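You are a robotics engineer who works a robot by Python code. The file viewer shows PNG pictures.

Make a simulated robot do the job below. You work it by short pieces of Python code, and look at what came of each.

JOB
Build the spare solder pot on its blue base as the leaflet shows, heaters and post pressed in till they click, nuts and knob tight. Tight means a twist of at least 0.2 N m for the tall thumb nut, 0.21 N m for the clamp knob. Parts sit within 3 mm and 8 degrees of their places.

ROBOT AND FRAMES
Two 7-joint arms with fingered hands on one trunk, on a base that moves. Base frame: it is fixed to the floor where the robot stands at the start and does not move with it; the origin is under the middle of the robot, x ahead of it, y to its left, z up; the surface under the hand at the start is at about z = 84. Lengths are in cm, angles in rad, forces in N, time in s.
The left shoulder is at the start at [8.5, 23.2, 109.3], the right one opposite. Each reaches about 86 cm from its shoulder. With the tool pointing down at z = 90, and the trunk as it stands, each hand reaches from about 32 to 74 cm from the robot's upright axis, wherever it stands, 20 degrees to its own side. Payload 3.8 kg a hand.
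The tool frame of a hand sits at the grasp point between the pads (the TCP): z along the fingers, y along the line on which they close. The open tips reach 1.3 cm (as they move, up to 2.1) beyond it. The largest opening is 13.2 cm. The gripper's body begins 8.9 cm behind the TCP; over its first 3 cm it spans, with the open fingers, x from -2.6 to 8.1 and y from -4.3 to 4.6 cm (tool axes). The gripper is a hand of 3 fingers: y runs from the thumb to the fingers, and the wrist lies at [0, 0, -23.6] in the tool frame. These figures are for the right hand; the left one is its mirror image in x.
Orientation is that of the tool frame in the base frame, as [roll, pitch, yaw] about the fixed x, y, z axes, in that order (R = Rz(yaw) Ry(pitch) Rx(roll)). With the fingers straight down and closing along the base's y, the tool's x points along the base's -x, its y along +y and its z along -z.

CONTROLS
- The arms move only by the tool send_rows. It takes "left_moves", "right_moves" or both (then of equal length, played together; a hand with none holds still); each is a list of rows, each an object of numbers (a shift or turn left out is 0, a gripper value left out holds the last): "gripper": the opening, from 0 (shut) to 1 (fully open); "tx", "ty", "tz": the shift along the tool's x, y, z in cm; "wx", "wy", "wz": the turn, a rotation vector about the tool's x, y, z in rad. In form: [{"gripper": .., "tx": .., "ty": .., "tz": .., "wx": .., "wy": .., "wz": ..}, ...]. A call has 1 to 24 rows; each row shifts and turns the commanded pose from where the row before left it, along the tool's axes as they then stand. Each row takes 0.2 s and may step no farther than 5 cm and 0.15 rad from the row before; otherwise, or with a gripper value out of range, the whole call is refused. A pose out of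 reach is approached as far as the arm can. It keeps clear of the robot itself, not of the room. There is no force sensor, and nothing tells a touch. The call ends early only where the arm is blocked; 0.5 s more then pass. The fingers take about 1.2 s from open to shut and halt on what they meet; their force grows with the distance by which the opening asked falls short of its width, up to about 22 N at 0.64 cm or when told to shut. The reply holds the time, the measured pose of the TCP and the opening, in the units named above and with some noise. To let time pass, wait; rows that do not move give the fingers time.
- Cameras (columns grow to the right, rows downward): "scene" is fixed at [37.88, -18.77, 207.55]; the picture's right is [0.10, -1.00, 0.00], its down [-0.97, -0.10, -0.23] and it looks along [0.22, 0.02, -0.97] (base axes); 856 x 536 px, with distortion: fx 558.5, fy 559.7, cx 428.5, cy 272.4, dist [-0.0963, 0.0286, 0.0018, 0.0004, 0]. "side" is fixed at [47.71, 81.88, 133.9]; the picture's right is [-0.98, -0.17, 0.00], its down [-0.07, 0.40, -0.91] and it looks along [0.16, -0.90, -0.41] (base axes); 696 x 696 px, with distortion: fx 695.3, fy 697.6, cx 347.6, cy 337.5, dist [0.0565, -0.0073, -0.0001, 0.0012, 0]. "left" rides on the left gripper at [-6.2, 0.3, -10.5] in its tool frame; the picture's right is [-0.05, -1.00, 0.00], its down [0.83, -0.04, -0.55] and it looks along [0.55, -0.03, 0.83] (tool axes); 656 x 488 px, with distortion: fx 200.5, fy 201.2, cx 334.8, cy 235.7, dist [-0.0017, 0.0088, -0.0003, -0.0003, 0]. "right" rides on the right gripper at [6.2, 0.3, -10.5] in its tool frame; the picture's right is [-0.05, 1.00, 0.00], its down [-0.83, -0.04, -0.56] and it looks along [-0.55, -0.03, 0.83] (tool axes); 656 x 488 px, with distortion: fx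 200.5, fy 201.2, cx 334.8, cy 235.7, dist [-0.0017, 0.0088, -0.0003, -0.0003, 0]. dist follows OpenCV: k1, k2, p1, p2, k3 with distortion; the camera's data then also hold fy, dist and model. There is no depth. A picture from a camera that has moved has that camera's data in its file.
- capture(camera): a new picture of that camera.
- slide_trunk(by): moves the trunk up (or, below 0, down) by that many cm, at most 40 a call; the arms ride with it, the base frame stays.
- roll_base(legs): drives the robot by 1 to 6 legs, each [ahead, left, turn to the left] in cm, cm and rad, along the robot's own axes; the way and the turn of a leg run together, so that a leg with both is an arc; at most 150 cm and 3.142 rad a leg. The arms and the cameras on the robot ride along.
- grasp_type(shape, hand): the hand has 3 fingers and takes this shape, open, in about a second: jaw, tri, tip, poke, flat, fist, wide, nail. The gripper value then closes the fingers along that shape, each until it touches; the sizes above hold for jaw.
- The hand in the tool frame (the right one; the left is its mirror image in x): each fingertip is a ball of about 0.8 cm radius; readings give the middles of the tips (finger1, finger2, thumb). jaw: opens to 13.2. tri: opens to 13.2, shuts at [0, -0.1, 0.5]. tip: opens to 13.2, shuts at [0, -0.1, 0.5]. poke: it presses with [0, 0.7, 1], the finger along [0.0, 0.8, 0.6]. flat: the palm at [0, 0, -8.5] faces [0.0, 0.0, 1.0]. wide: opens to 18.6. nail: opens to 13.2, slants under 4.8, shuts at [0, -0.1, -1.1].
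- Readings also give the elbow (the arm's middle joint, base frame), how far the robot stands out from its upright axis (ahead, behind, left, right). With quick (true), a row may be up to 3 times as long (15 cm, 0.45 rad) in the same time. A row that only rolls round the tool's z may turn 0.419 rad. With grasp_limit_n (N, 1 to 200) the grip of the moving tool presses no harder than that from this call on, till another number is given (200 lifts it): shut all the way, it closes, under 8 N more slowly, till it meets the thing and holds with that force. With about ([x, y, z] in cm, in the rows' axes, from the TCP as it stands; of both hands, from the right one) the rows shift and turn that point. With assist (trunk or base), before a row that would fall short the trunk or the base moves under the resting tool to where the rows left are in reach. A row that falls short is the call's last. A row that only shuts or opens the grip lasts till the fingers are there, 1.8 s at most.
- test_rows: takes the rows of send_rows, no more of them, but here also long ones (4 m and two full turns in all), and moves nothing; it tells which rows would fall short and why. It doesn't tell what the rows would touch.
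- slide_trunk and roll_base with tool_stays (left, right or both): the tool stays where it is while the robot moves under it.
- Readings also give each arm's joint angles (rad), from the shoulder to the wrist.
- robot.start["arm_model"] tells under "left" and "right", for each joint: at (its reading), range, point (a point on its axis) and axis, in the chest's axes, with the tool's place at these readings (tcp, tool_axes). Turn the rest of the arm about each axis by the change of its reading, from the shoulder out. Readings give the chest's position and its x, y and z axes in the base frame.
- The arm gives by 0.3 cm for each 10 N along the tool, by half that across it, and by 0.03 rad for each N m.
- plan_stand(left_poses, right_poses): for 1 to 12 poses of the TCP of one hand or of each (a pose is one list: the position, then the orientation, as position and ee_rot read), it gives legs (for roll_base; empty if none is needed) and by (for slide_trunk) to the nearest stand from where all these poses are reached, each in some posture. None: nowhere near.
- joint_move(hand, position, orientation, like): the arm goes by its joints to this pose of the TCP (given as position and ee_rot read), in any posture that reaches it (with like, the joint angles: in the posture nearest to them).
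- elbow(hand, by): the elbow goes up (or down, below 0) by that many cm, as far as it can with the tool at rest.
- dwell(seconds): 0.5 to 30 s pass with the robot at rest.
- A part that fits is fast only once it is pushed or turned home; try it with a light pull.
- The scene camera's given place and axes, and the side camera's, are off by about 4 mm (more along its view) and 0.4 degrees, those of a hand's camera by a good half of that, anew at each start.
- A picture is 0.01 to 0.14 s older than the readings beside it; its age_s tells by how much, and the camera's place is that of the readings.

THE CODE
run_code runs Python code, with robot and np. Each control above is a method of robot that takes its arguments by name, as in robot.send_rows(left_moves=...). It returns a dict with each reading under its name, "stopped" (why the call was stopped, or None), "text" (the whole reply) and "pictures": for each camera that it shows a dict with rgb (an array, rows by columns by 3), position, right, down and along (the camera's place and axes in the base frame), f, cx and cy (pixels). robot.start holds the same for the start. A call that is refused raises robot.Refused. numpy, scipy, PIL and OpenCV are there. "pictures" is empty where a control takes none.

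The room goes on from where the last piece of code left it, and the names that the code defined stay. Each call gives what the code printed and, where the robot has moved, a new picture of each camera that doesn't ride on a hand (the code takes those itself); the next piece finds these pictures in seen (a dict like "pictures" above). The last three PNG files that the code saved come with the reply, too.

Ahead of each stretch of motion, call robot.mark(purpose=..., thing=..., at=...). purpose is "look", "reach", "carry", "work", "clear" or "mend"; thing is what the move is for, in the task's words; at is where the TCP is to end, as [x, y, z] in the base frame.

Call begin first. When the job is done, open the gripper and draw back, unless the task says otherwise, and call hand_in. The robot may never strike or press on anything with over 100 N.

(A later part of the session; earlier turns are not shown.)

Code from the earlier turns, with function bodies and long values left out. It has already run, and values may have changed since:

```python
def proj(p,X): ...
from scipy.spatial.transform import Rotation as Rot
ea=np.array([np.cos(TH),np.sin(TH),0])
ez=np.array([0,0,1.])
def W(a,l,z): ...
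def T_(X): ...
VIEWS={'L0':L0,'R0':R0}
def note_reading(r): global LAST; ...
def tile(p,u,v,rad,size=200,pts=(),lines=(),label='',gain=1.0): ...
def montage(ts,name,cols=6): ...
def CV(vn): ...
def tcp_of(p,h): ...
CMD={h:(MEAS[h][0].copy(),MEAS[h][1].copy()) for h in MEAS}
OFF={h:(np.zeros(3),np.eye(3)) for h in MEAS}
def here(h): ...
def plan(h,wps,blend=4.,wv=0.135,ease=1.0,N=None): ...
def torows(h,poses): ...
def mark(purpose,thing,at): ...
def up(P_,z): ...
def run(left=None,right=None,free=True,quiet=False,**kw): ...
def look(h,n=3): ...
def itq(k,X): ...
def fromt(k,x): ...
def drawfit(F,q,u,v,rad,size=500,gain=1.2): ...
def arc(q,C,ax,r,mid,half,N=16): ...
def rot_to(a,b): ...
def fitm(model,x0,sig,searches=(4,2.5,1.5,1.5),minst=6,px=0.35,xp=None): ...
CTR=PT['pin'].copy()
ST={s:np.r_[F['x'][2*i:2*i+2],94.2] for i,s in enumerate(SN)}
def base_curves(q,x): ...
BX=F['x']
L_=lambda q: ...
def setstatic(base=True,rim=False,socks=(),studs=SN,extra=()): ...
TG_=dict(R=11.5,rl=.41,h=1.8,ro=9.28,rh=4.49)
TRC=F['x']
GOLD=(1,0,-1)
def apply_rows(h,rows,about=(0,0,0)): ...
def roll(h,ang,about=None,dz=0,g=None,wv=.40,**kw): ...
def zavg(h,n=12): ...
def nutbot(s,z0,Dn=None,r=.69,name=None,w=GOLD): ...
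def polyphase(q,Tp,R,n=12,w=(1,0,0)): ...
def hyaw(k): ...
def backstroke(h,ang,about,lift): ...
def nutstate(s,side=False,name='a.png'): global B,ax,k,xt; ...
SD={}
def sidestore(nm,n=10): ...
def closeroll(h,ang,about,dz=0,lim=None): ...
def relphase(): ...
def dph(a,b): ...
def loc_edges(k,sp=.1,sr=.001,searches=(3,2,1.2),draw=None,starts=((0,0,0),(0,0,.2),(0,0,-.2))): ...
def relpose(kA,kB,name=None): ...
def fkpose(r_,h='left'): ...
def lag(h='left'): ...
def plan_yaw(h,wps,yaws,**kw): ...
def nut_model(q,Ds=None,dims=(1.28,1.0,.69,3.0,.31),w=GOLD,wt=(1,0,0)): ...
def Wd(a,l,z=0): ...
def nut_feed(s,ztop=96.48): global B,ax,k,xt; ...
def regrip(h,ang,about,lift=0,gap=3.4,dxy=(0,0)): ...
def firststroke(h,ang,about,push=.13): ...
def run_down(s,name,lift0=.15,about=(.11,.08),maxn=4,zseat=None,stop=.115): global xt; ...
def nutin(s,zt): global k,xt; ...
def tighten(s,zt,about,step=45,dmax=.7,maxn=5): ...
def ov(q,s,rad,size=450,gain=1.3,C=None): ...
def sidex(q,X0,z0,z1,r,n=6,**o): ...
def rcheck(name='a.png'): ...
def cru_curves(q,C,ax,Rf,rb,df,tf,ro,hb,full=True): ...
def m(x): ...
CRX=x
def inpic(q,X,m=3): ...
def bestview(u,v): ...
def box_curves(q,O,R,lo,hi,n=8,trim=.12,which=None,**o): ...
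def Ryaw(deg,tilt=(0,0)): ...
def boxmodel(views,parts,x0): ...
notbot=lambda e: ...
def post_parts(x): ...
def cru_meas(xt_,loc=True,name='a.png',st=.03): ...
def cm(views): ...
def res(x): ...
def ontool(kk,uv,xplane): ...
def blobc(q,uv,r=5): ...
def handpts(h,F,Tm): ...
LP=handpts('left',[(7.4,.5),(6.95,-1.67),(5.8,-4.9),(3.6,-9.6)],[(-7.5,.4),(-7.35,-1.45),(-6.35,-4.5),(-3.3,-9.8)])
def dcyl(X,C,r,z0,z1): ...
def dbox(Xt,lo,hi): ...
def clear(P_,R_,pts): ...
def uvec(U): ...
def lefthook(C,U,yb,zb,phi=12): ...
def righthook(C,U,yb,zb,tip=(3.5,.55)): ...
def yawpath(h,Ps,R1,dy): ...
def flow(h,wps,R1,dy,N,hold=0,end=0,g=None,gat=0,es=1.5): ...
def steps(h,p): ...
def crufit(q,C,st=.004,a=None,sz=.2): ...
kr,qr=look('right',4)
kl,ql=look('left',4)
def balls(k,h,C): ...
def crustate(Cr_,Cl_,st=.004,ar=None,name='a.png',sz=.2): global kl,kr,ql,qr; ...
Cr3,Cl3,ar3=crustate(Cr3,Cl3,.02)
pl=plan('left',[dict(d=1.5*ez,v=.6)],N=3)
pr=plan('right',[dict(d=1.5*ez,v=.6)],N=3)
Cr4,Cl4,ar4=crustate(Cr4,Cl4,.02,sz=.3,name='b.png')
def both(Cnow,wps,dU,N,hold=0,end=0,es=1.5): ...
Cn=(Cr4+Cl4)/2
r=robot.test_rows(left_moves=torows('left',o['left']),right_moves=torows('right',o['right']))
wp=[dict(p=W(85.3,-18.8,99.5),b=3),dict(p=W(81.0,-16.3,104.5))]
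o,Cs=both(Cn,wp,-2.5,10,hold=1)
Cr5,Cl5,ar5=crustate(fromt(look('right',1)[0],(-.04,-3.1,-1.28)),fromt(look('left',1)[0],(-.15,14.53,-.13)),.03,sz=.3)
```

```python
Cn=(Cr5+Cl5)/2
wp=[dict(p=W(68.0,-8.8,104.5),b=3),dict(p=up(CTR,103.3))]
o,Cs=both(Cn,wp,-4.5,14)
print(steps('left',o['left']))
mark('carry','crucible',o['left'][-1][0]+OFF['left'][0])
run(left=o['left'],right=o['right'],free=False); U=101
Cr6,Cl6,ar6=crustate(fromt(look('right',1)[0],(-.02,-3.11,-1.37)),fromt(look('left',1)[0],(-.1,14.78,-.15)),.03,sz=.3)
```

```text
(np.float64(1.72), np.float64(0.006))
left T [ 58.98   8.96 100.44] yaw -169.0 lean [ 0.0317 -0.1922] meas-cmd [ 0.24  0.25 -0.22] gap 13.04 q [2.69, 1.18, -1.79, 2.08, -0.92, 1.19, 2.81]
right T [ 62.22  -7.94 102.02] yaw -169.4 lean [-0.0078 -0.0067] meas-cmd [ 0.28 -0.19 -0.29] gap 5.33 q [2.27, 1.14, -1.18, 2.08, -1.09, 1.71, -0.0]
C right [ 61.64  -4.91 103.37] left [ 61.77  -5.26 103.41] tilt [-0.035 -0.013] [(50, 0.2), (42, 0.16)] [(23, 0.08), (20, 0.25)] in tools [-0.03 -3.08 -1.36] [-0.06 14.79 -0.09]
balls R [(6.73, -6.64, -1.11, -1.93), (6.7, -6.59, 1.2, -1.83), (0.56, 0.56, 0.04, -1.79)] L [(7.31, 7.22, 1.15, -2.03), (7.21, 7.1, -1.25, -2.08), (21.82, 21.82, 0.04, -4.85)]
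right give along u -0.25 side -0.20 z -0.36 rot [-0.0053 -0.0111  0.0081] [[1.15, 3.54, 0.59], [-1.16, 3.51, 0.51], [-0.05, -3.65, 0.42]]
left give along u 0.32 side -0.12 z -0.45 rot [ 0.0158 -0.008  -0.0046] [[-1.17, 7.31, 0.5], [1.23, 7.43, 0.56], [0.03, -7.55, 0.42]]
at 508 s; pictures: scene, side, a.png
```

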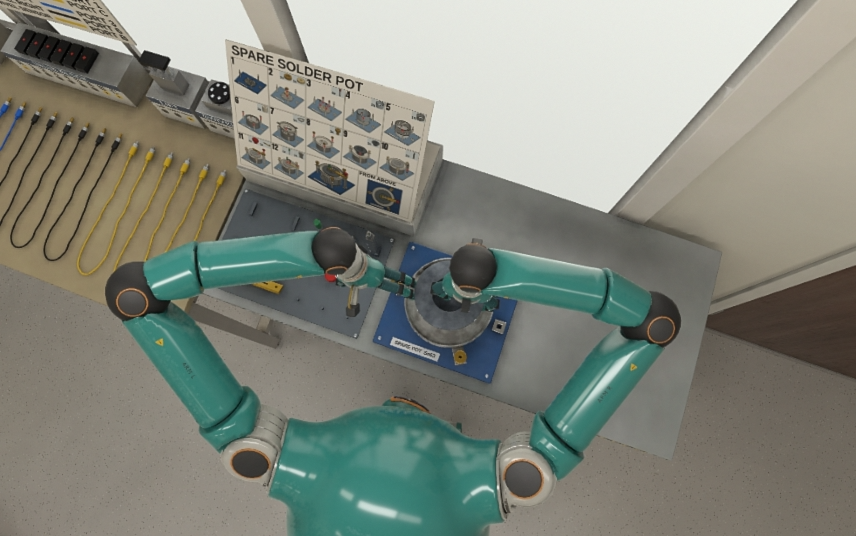

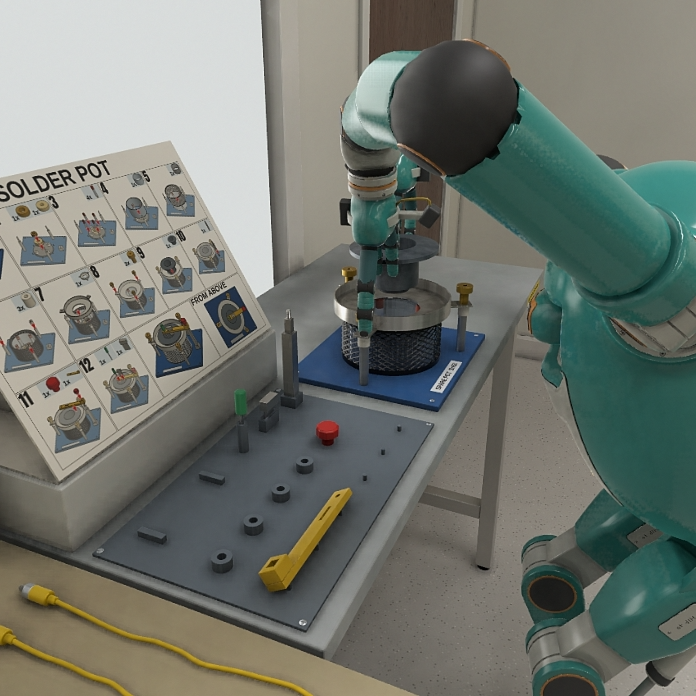

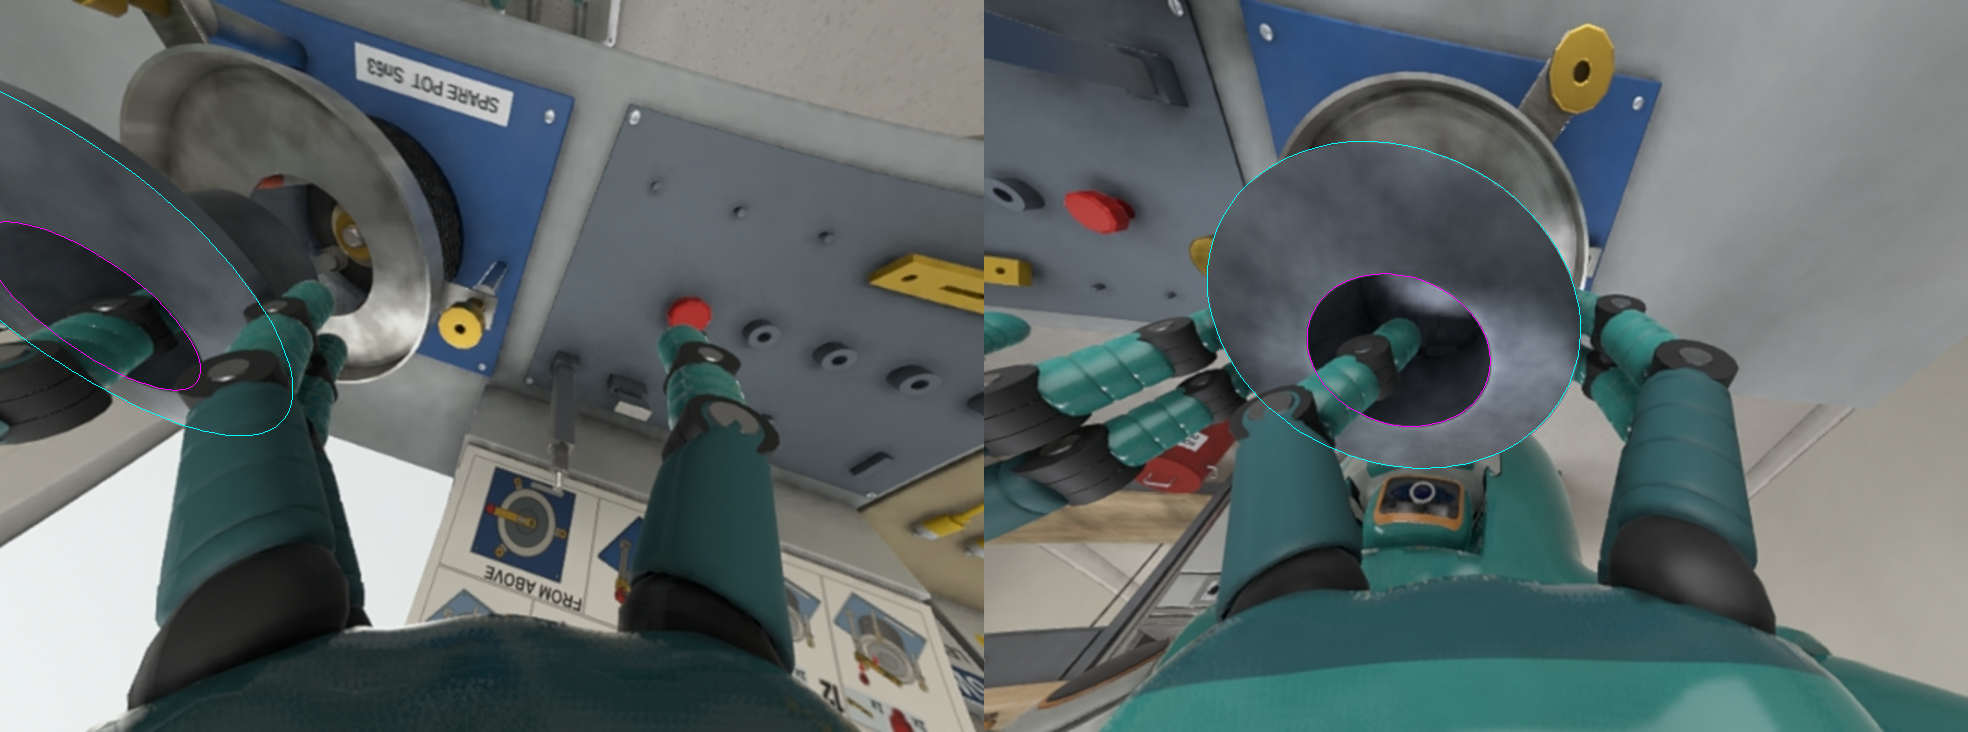

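```python
print(T_(TRC),TG_)
def nut_ref(q):
    return [(q,arc(q,up(ST[s],96.2),ez,1.26,0,np.pi,30),dict(search=2.,w=GOLD,minst=10,wt=.5)) for s in ST]
def tray_out(q): return [(q,arc(q,TRC,ez,9.23,0,np.pi,120),dict(search=1.5,minst=10,wt=.6))]
def cruhide(fn,Cfun):
    def f(q):
        out=[]
        for c in fn(q):
            X=c[1]; o=q['position']; C=Cfun(); t=(C[2]-.7-o[2])/(X[:,2]-o[2]); Y=o+(X-o)*t[:,None]; vis=np.linalg.norm((Y-C)[:,:2],axis=1)>7.1
            idx=np.where(vis)[0]
            for part in np.split(idx,np.where(np.diff(idx)>1)[0]+1):
                if len(part)>=3: out.append((c[0],X[part],c[2]))
        return out
    return f
CRNOW=[Cr6]
setstatic(False,False,[],[],[cruhide(lambda q:base_curves(q,BX)[:4]+nut_ref(q)+tray_out(q),lambda:CRNOW[0])])
qr=loc_edges(kr,draw='a.png'); ql=loc_edges(kl,draw='b.png')
qs=sidestore('cru1')
F=fitm(cm([(qr,'top')]),np.r_[Cr6,ar6[:2]/-ar6[2]],[.4,.4,.3,.03,.03],searches=(4,2,1.3)); x=F['x']; print('right',np.round(T_(x[:3]),2),np.round(T_(np.r_[x[3:5],0]),3),F['rms'])
F=fitm(cm([(ql,'top body')]),x,[.4,.4,.3,.03,.03],searches=(4,2,1.3)); print('left',np.round(T_(F['x'][:3]),2),np.round(T_(np.r_[F['x'][3:5],0]),3),F['rms'])
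F=fitm(cm([(qr,'top'),(ql,'top body'),(qs,'body')]),x,[.4,.4,.3,.03,.03],searches=(4,2,1.3)); x=F['x']; print('all',np.round(T_(x[:3]),2),np.round(T_(np.r_[x[3:5],0]),3),F['rms'],np.round(F['sd'],3))
uv=proj(qs,x[:3]); montage([drawfit(F,qs,uv[0],uv[1]+20,70,700),drawfit(F,ql,130,190,130,700)],'c.png')
```

```text
[61.82732509 -5.14038595 95.03133906] {'R': 11.5, 'rl': 0.41, 'h': np.float64(1.8555882132774093), 'ro': np.float64(9.225535156142572), 'rh': np.float64(4.493808570366827), 'ri': np.float64(9.016463703160582)}
loc R229 [ 0.17 -0.05 -0.12] [-0.0023 -0.      0.001 ] sd [0.02  0.02  0.015] n 108 med 0.3 sc 41
loc L230 [ 0.04 -0.02  0.11] [ 0.0009  0.0002 -0.0002] sd [0.019 0.02  0.015] n 132 med 0.15 sc 59
right [ 61.75  -5.06 103.46] [-0.038 -0.014  0.   ] [(50, 0.21), (42, 0.17)]
left [ 61.78  -5.21 103.31] [-0.024 -0.016  0.   ] [(24, 0.16), (20, 0.25), (0, 0), (3, 0.43)]
all [ 61.73  -5.04 103.39] [-0.03  -0.013  0.   ] [(50, 0.45), (41, 0.6), (23, 0.09), (22, 0.76), (0, 0), (3, 0.13), (0, 0), (6, 0.68)] [0.003 0.005 0.004 0.001 0.001]
at 508 s; pictures: a.png, b.png, c.png
```

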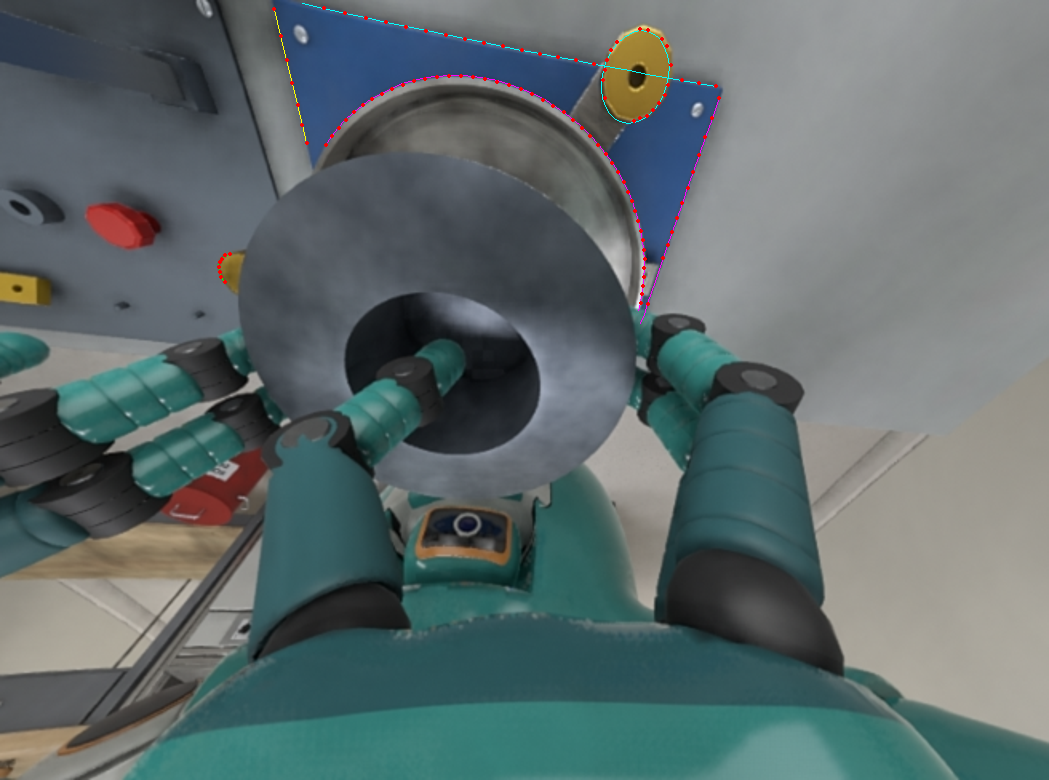

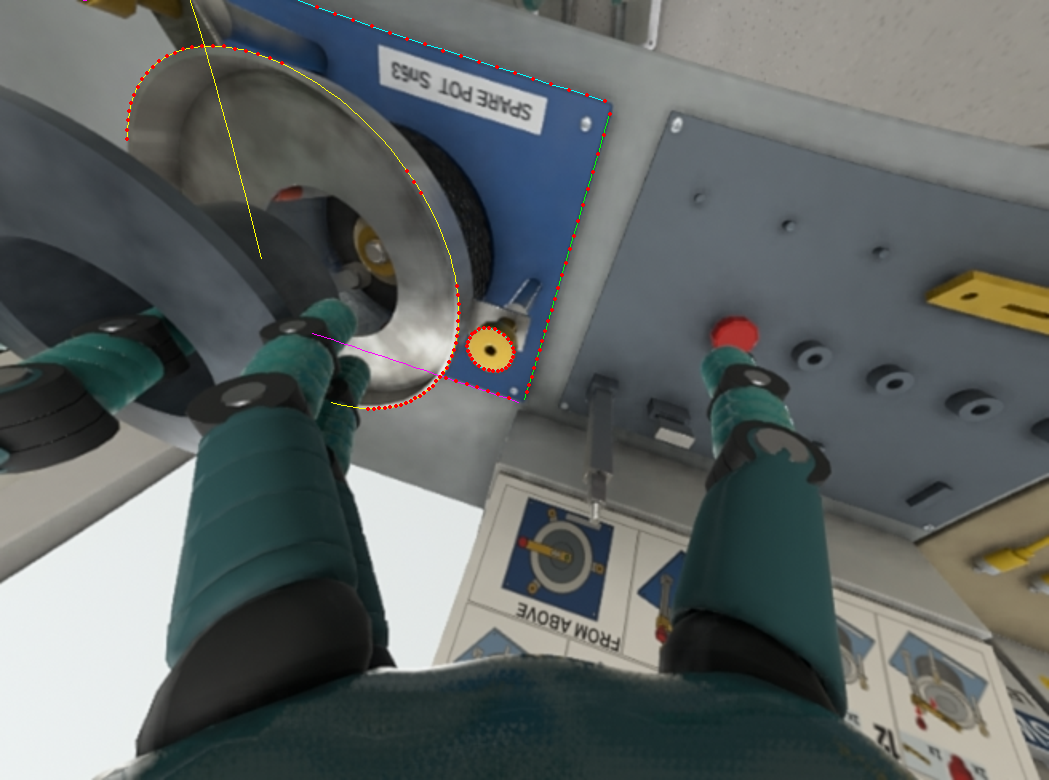

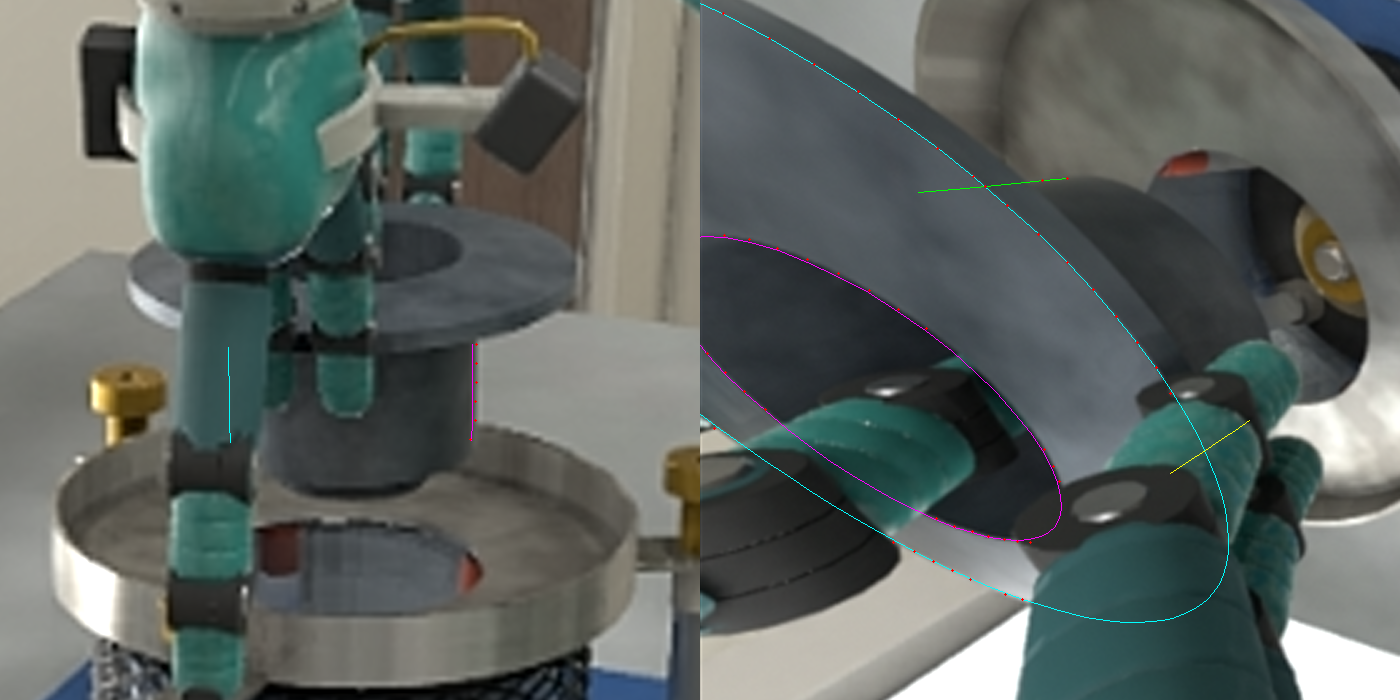

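```python
def both2(C0,C1,Q,N,es=1.):
    kk=np.arange(N)+.5; sp=np.minimum(1,np.minimum(kk,N-kk)/es); t=np.cumsum(sp)/sp.sum(); w=Rot.from_matrix(Q).as_rotvec(); out={}
    for h in('left','right'):
        P0,R0=CMD[h]; out[h]=[(C0+(C1-C0)*s+Rot.from_rotvec(w*s).as_matrix()@(P0-C0),Rot.from_rotvec(w*s).as_matrix()@R0,None) for s in t]
    return out
a_now=Wd(-.031,-.014,-1); a_now/=np.linalg.norm(a_now); Q=Rot.from_rotvec(np.cross(a_now,-ez)).as_matrix()
C0=W(61.76,-5.10,103.4); C1=up(CTR,100.2)
o=both2(C0,C1,Q,4); mark('carry','crucible',o['left'][-1][0]+OFF['left'][0])
run(left=o['left'],right=o['right'],free=False)
def crufull(C,a=-ez,name='a.png'):
    global kr,qr,kl,ql
    CRNOW[0]=C; kr,_=look('right',5); kl,_=look('left',5); qr=loc_edges(kr); ql=loc_edges(kl); qs=sidestore('cru',6)
    F=fitm(cm([(qr,'top')]),np.r_[C,a[:2]/-a[2]],[.4,.4,.4,.03,.03],searches=(5,3,2,1.3)); x=F['x']; print('right',np.round(T_(x[:3]),2),np.round(T_(np.r_[x[3:5],0]),3),F['rms'],'in tool',np.round(itq(kr,x[:3]),2))
    F2=fitm(cm([(ql,'top')]),x,[.4,.4,.3,.005,.005],searches=(5,3,2,1.3)); print('left',np.round(T_(F2['x'][:3]),2),np.round(T_(np.r_[F2['x'][3:5],0]),3),F2['rms'],'in tool',np.round(itq(kl,F2['x'][:3]),2))
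    def ms(y):
        a_=np.r_[x[3]+y[2]*ea[0],x[4]+y[2]*ea[1],-1]; a_/=np.linalg.norm(a_); C_=x[:3]+y[0]*ea+y[1]*ez
        return [(qs,arc(qs,C_+CRX[5]*a_,a_,CRX[3],np.pi,1.75,70),dict(minst=5)),(qs,arc(qs,C_+.99*a_,a_,CRX[3],0,1.5,70),dict(minst=5))]
    F3=fitm(ms,[0,0,0],[.3,.3,.02],searches=(3,2,1.3)); print('side da,dz,dtilt',np.round(F3['x'],3),F3['rms'])
    print('balls R',balls(kr,'right',x[:3]),'L',balls(kl,'left',F2['x'][:3]))
    for h,k in(('right',kr),('left',kl)):
        Pq,Rq=tcp_of(VIEWS[k],h); d=Pq-here(h)[0]; print(h,'give along u %.2f side %.2f z %.2f'%(d@uvec(U),d@np.cross(ez,uvec(U)),d[2]),LAST[h+'_fingertips'])
    uv=proj(qs,x[:3]); montage([drawfit(F3,qs,uv[0],uv[1]+15,75,660),drawfit(F2,ql,160,200,170,660),drawfit(F,qr,290,200,200,660)],name)
    a=np.r_[x[3:5],-1]; return x[:3],F2['x'][:3],a/np.linalg.norm(a)
Cr7,Cl7,ar7=crufull(C1)
```

```text
left T [58.92  9.03 97.37] yaw -169.3 lean [ 0.061  -0.1803] meas-cmd [ 0.15  0.32 -0.2 ] gap 13.16 q [2.66, 1.17, -1.82, 2.15, -1.01, 1.11, 2.86]
right T [62.25 -8.17 98.73] yaw -169.5 lean [0.0242 0.006 ] meas-cmd [ 0.32 -0.38 -0.35] gap 5.31 q [2.22, 1.15, -1.2, 2.16, -1.18, 1.65, 0.04]
loc R231 [-0.02  0.02 -0.12] [-0.0021 -0.0001  0.001 ] sd [0.016 0.015 0.01 ] n 127 med 0.29 sc 45
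loc L232 [-0.04  0.01  0.06] [ 0.0006 -0.0003 -0.0003] sd [0.016 0.018 0.014] n 120 med 0.23 sc 51
right [ 61.61  -5.14 100.31] [-0.009  0.009  0.   ] [(57, 0.22), (42, 0.18)] in tool [-0.07 -3.07 -1.45]
left [ 61.62  -5.15 100.22] [-0.     0.008  0.   ] [(24, 0.17), (25, 0.49)] in tool [-0.   14.67 -0.11]
side da,dz,dtilt [-0.082 -0.082  0.008] [(43, 0.21), (54, 0.12)]
balls R [(6.73, -6.62, -1.2, -2.02), (6.66, -6.57, 1.11, -1.99), (0.58, 0.58, -0.07, -1.87)] L [(7.06, 6.97, 1.12, -2.03), (7.1, 6.98, -1.29, -1.99), (21.72, 21.72, -0.19, -4.72)]
right give along u -0.45 side -0.20 z -0.42 [[1.15, 3.54, 0.59], [-1.16, 3.51, 0.51], [-0.05, -3.65, 0.42]]
left give along u 0.41 side -0.05 z -0.42 [[-1.18, 7.45, 0.54], [1.23, 7.43, 0.56], [0.03, -7.55, 0.42]]
at 510 s; pictures: scene, side, a.png
```

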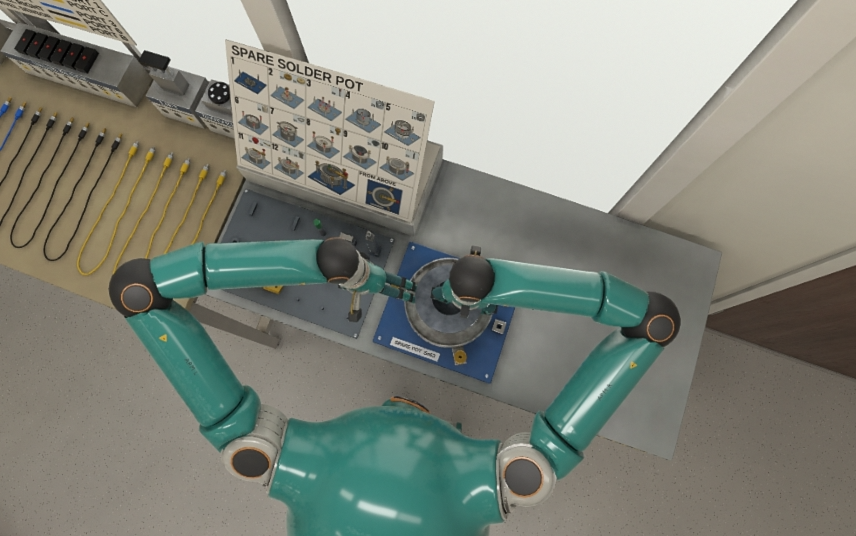

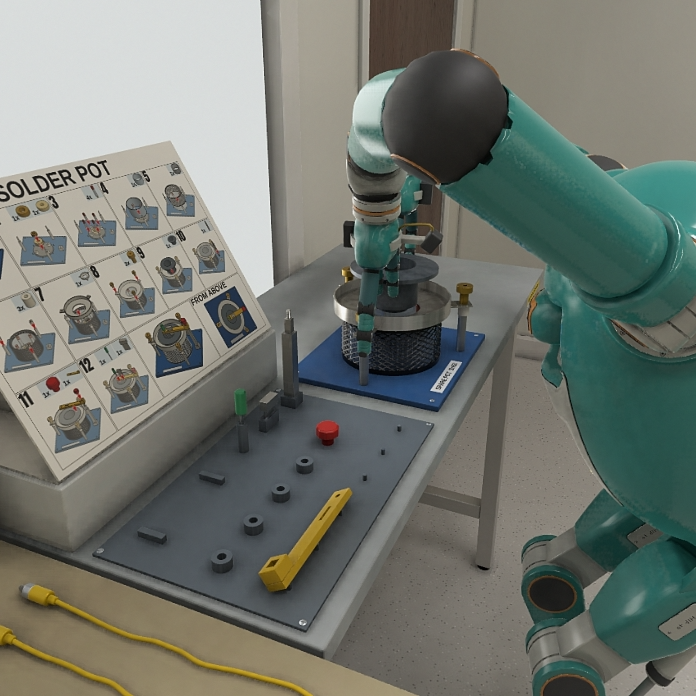

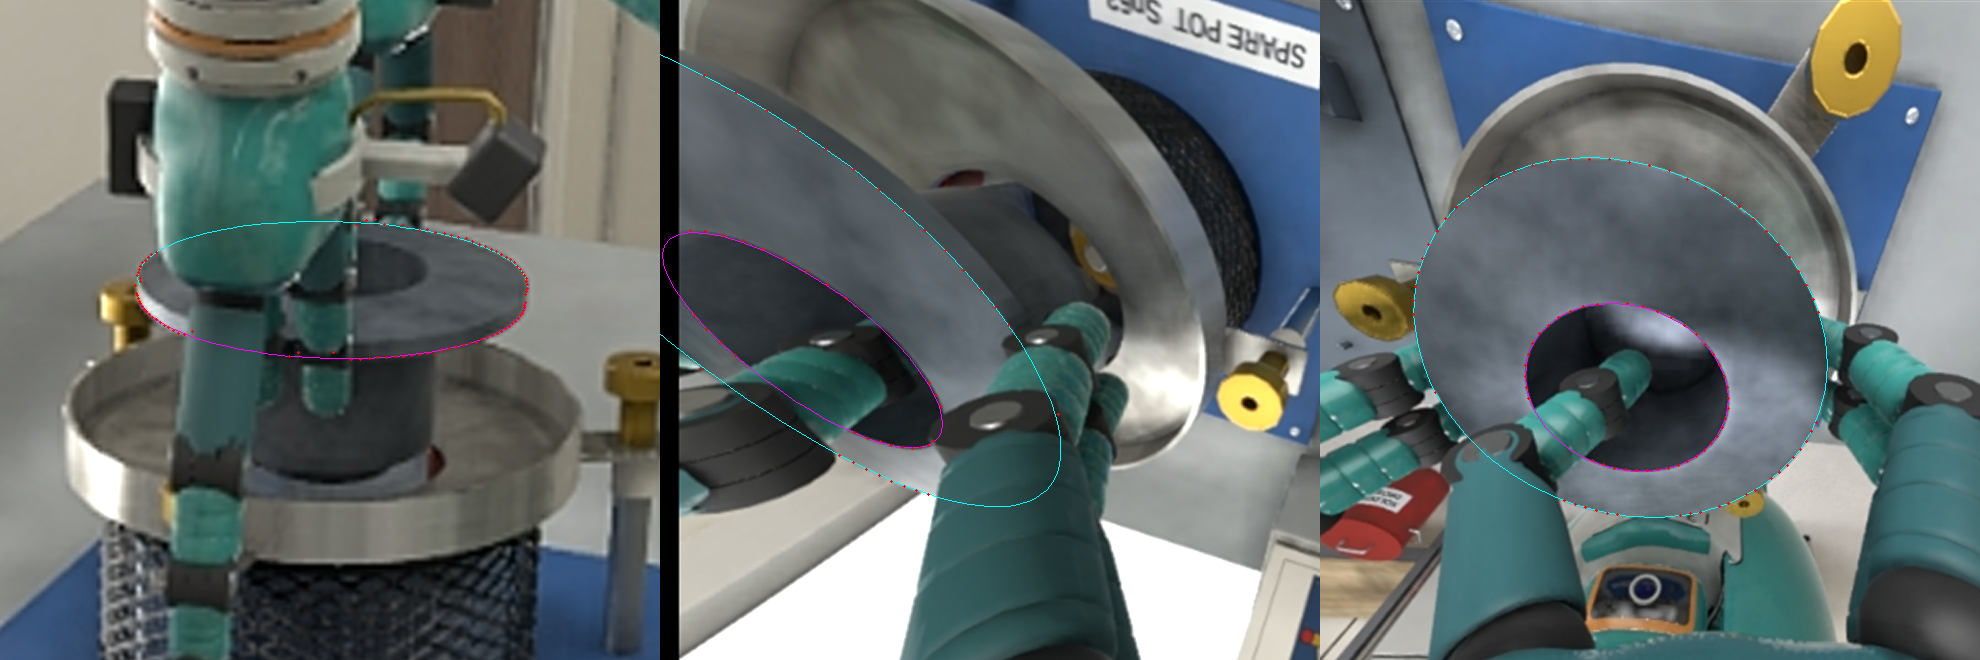

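```python
a_now=Wd(-.003,.006,-1); Q=rot_to(a_now,-ez)
C0=W(61.60,-5.14,100.27); C1=up(CTR,96.2)
o=both2(C0,C1,Q,6); mark('carry','crucible',o['left'][-1][0]+OFF['left'][0])
run(left=o['left'],right=o['right'],free=False)
Cr8,Cl8,ar8=crufull(C1)
```

```text
left T [59.12  9.05 93.23] yaw -169.4 lean [ 0.0701 -0.1832] meas-cmd [ 0.24  0.37 -0.17] gap 13.16 q [2.59, 1.15, -1.86, 2.2, -1.13, 1.01, 2.91]
right T [62.25 -7.97 94.86] yaw -169.5 lean [0.0306 0.0037] meas-cmd [ 0.21 -0.17 -0.16] gap 5.09 q [2.14, 1.14, -1.24, 2.21, -1.27, 1.59, 0.06]
loc R233 [ 0.11 -0.1  -0.05] [-0.0017 -0.0007  0.0003] sd [0.016 0.017 0.008] n 103 med 0.45 sc 26
loc L234 [-0.04 -0.09  0.02] [ 0.0006 -0.0009 -0.0009] sd [0.013 0.016 0.011] n 95 med 0.26 sc 37
right [61.74 -5.2  96.23] [-0.004 -0.011  0.   ] [(59, 0.2), (42, 0.15)] in tool [-0.05 -2.91 -1.37]
left [61.78 -5.27 96.12] [ 0.005 -0.013  0.   ] [(23, 0.12), (23, 0.52)] in tool [ 0.07 14.8  -0.07]
side da,dz,dtilt [ 0.06   0.133 -0.043] [(33, 0.31), (48, 0.22)]
balls R [(6.27, -6.16, -1.19, -1.82), (6.24, -6.13, 1.19, -1.9), (0.73, 0.73, -0.05, -1.79)] L [(7.09, 6.99, 1.16, -1.86), (7.17, 7.07, -1.19, -1.93), (21.83, 21.83, -0.17, -4.83)]
right give along u -0.22 side -0.14 z -0.24 [[1.14, 3.23, 0.5], [-1.24, 3.22, 0.51], [-0.05, -3.65, 0.42]]
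left give along u 0.44 side -0.14 z -0.40 [[-1.17, 7.59, 0.35], [1.18, 7.48, 0.48], [0.03, -7.55, 0.42]]
at 511 s; pictures: scene, side, a.png
```

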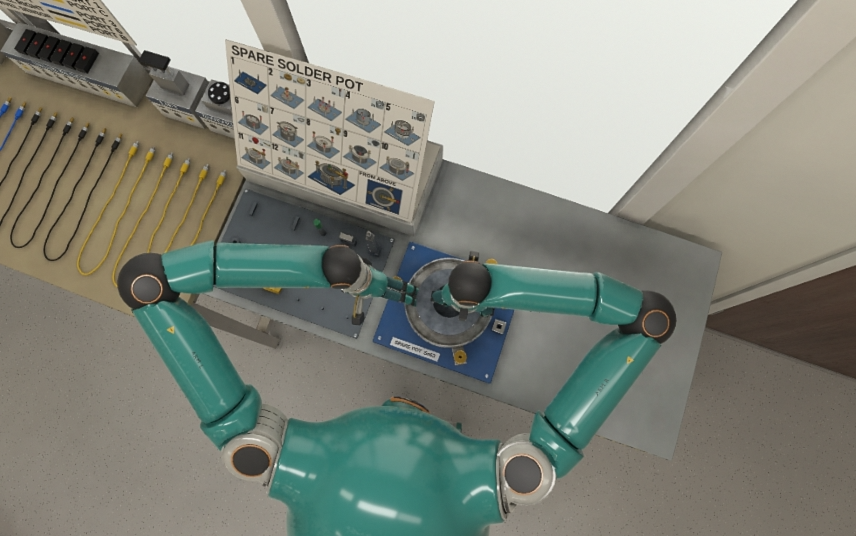

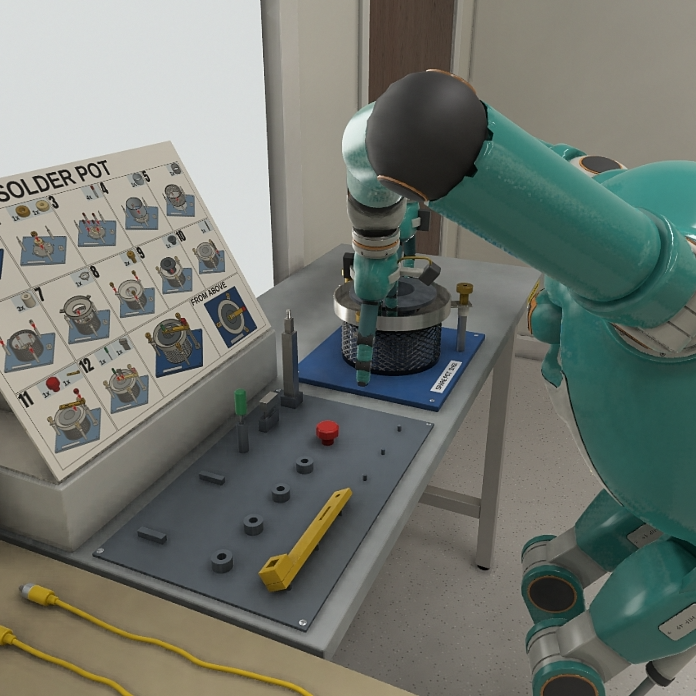

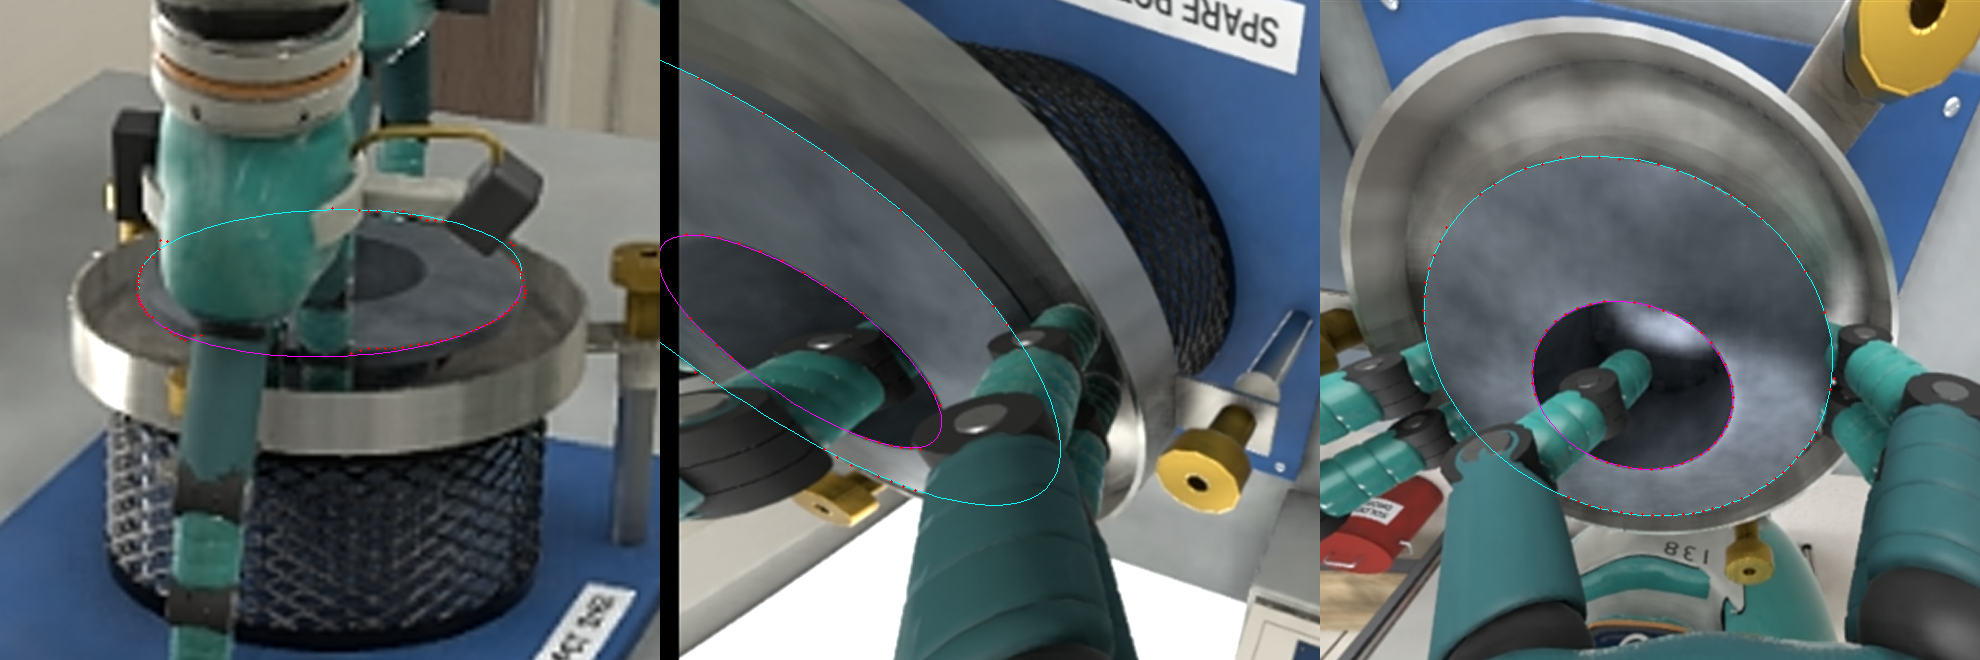

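```python
kp='R231'
montage([tile(CV(kp),425,225,55,660,gain=1.3),tile(qr,425,225,55,660,gain=1.3),tile(SD['cru'],392,305,40,660,gain=1.4),tile(CV('L232'),200,225,55,660,gain=1.3),tile(ql,200,225,55,660,gain=1.3),tile(qr,145,245,55,660,gain=1.3)],'a.png',3)
for kk,uv in((kp,(422,204)),(kr,(418.5,203)),(kr,(472,235))):
    for xp in(1.9,):
        t=ontool(kk,uv,xp); t[0]=1.15; X=fromt(kk,t); print(kk,t,'r %.2f z %.2f'%(np.linalg.norm((X-TRC)[:2]),X[2]))
for t in LAST['right_fingertips']: X=fromt(kr,t); print('R ball r %.2f z %.2f'%(np.linalg.norm((X-TRC)[:2]),X[2]))
for t in LAST['left_fingertips']: X=fromt(kl,t); print('L ball r %.2f z %.2f'%(np.linalg.norm((X-TRC)[:2]),X[2]))
```

```text
R231 [ 1.15  4.61 -1.45] r 7.71 z 100.33
R233 [ 1.15  4.48 -1.32] r 7.52 z 96.22
R233 [ 1.15  5.46 -4.29] r 8.48 z 99.19
R ball r 6.30 z 94.40
R ball r 6.31 z 94.32
R ball r 0.69 z 94.44
L ball r 6.98 z 94.26
L ball r 7.04 z 94.19
L ball r 21.71 z 91.29
at 511 s; pictures: a.png
```

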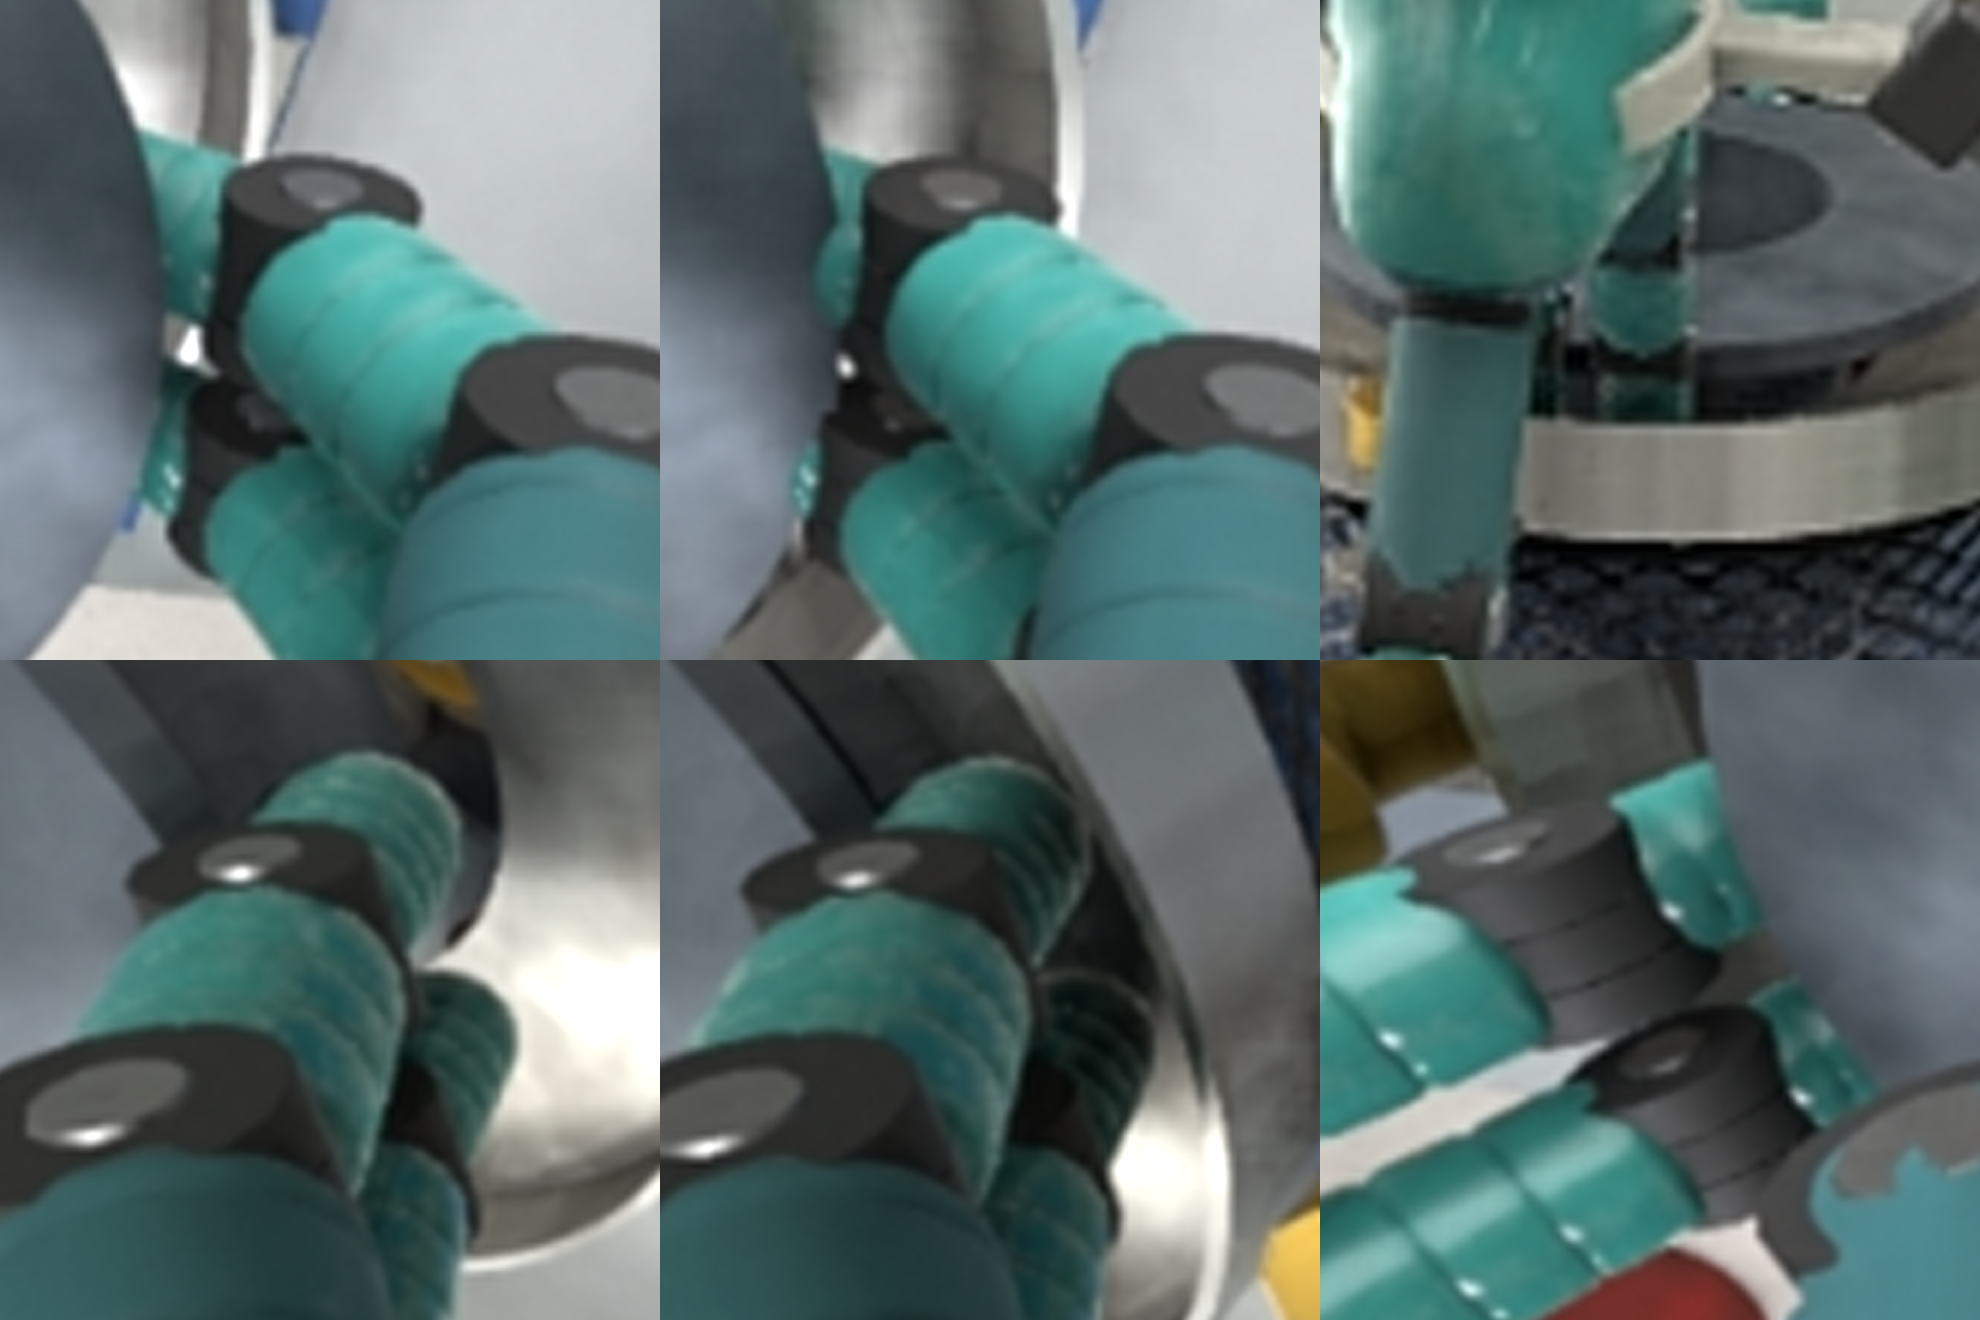

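```python
u=uvec(U)
mark('carry','crucible',here('left')[0]+.9*u)
pl=plan('left',[dict(d=.1*u,v=.3)],N=3); pr=plan('right',[dict(d=-.45*u+.05*ez,v=.3)],N=3)
run(left=pl,right=pr,free=False)
Cr9,Cl9,ar9=crufull(Cr8,ar8)
```

```text
left T [58.95  8.84 93.13] yaw -169.4 lean [ 0.0695 -0.1855] meas-cmd [ 0.09  0.06 -0.27] gap 13.16 q [2.59, 1.14, -1.87, 2.2, -1.13, 1.01, 2.91]
right T [62.24 -8.45 94.88] yaw -169.5 lean [0.0305 0.0045] meas-cmd [ 0.12 -0.21 -0.19] gap 5.18 q [2.15, 1.15, -1.25, 2.22, -1.27, 1.58, 0.05]
loc R235 [-0.1  -0.16 -0.05] [-0.0024 -0.0006  0.0004] sd [0.013 0.013 0.008] n 107 med 0.43 sc 26
loc L236 [-0.02  0.17  0.1 ] [-0.     -0.0003 -0.0001] sd [0.013 0.016 0.011] n 105 med 0.26 sc 40
right [61.83 -5.45 96.03] [-0.018 -0.037  0.   ] [(58, 0.14), (42, 0.16)] in tool [ 0.04 -2.92 -1.18]
left [61.86 -5.55 95.93] [-0.005 -0.041  0.   ] [(23, 0.18), (22, 0.35)] in tool [ 0.04 14.93  0.13]
side da,dz,dtilt [-0.109  0.484 -0.001] [(27, 0.87), (56, 0.13)]
balls R [(6.35, -6.25, -1.17, -1.63), (6.36, -6.24, 1.25, -1.76), (0.72, 0.72, 0.03, -1.6)] L [(7.21, 7.12, 1.13, -1.82), (7.34, 7.24, -1.22, -1.76), (21.99, 21.99, -0.2, -4.67)]
right give along u -0.24 side -0.03 z -0.27 [[1.21, 3.31, 0.49], [-1.21, 3.32, 0.55], [-0.05, -3.65, 0.42]]
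left give along u 0.17 side 0.07 z -0.50 [[-1.17, 7.6, 0.49], [1.18, 7.48, 0.48], [0.03, -7.55, 0.42]]
at 513 s; pictures: scene, side, a.png
```

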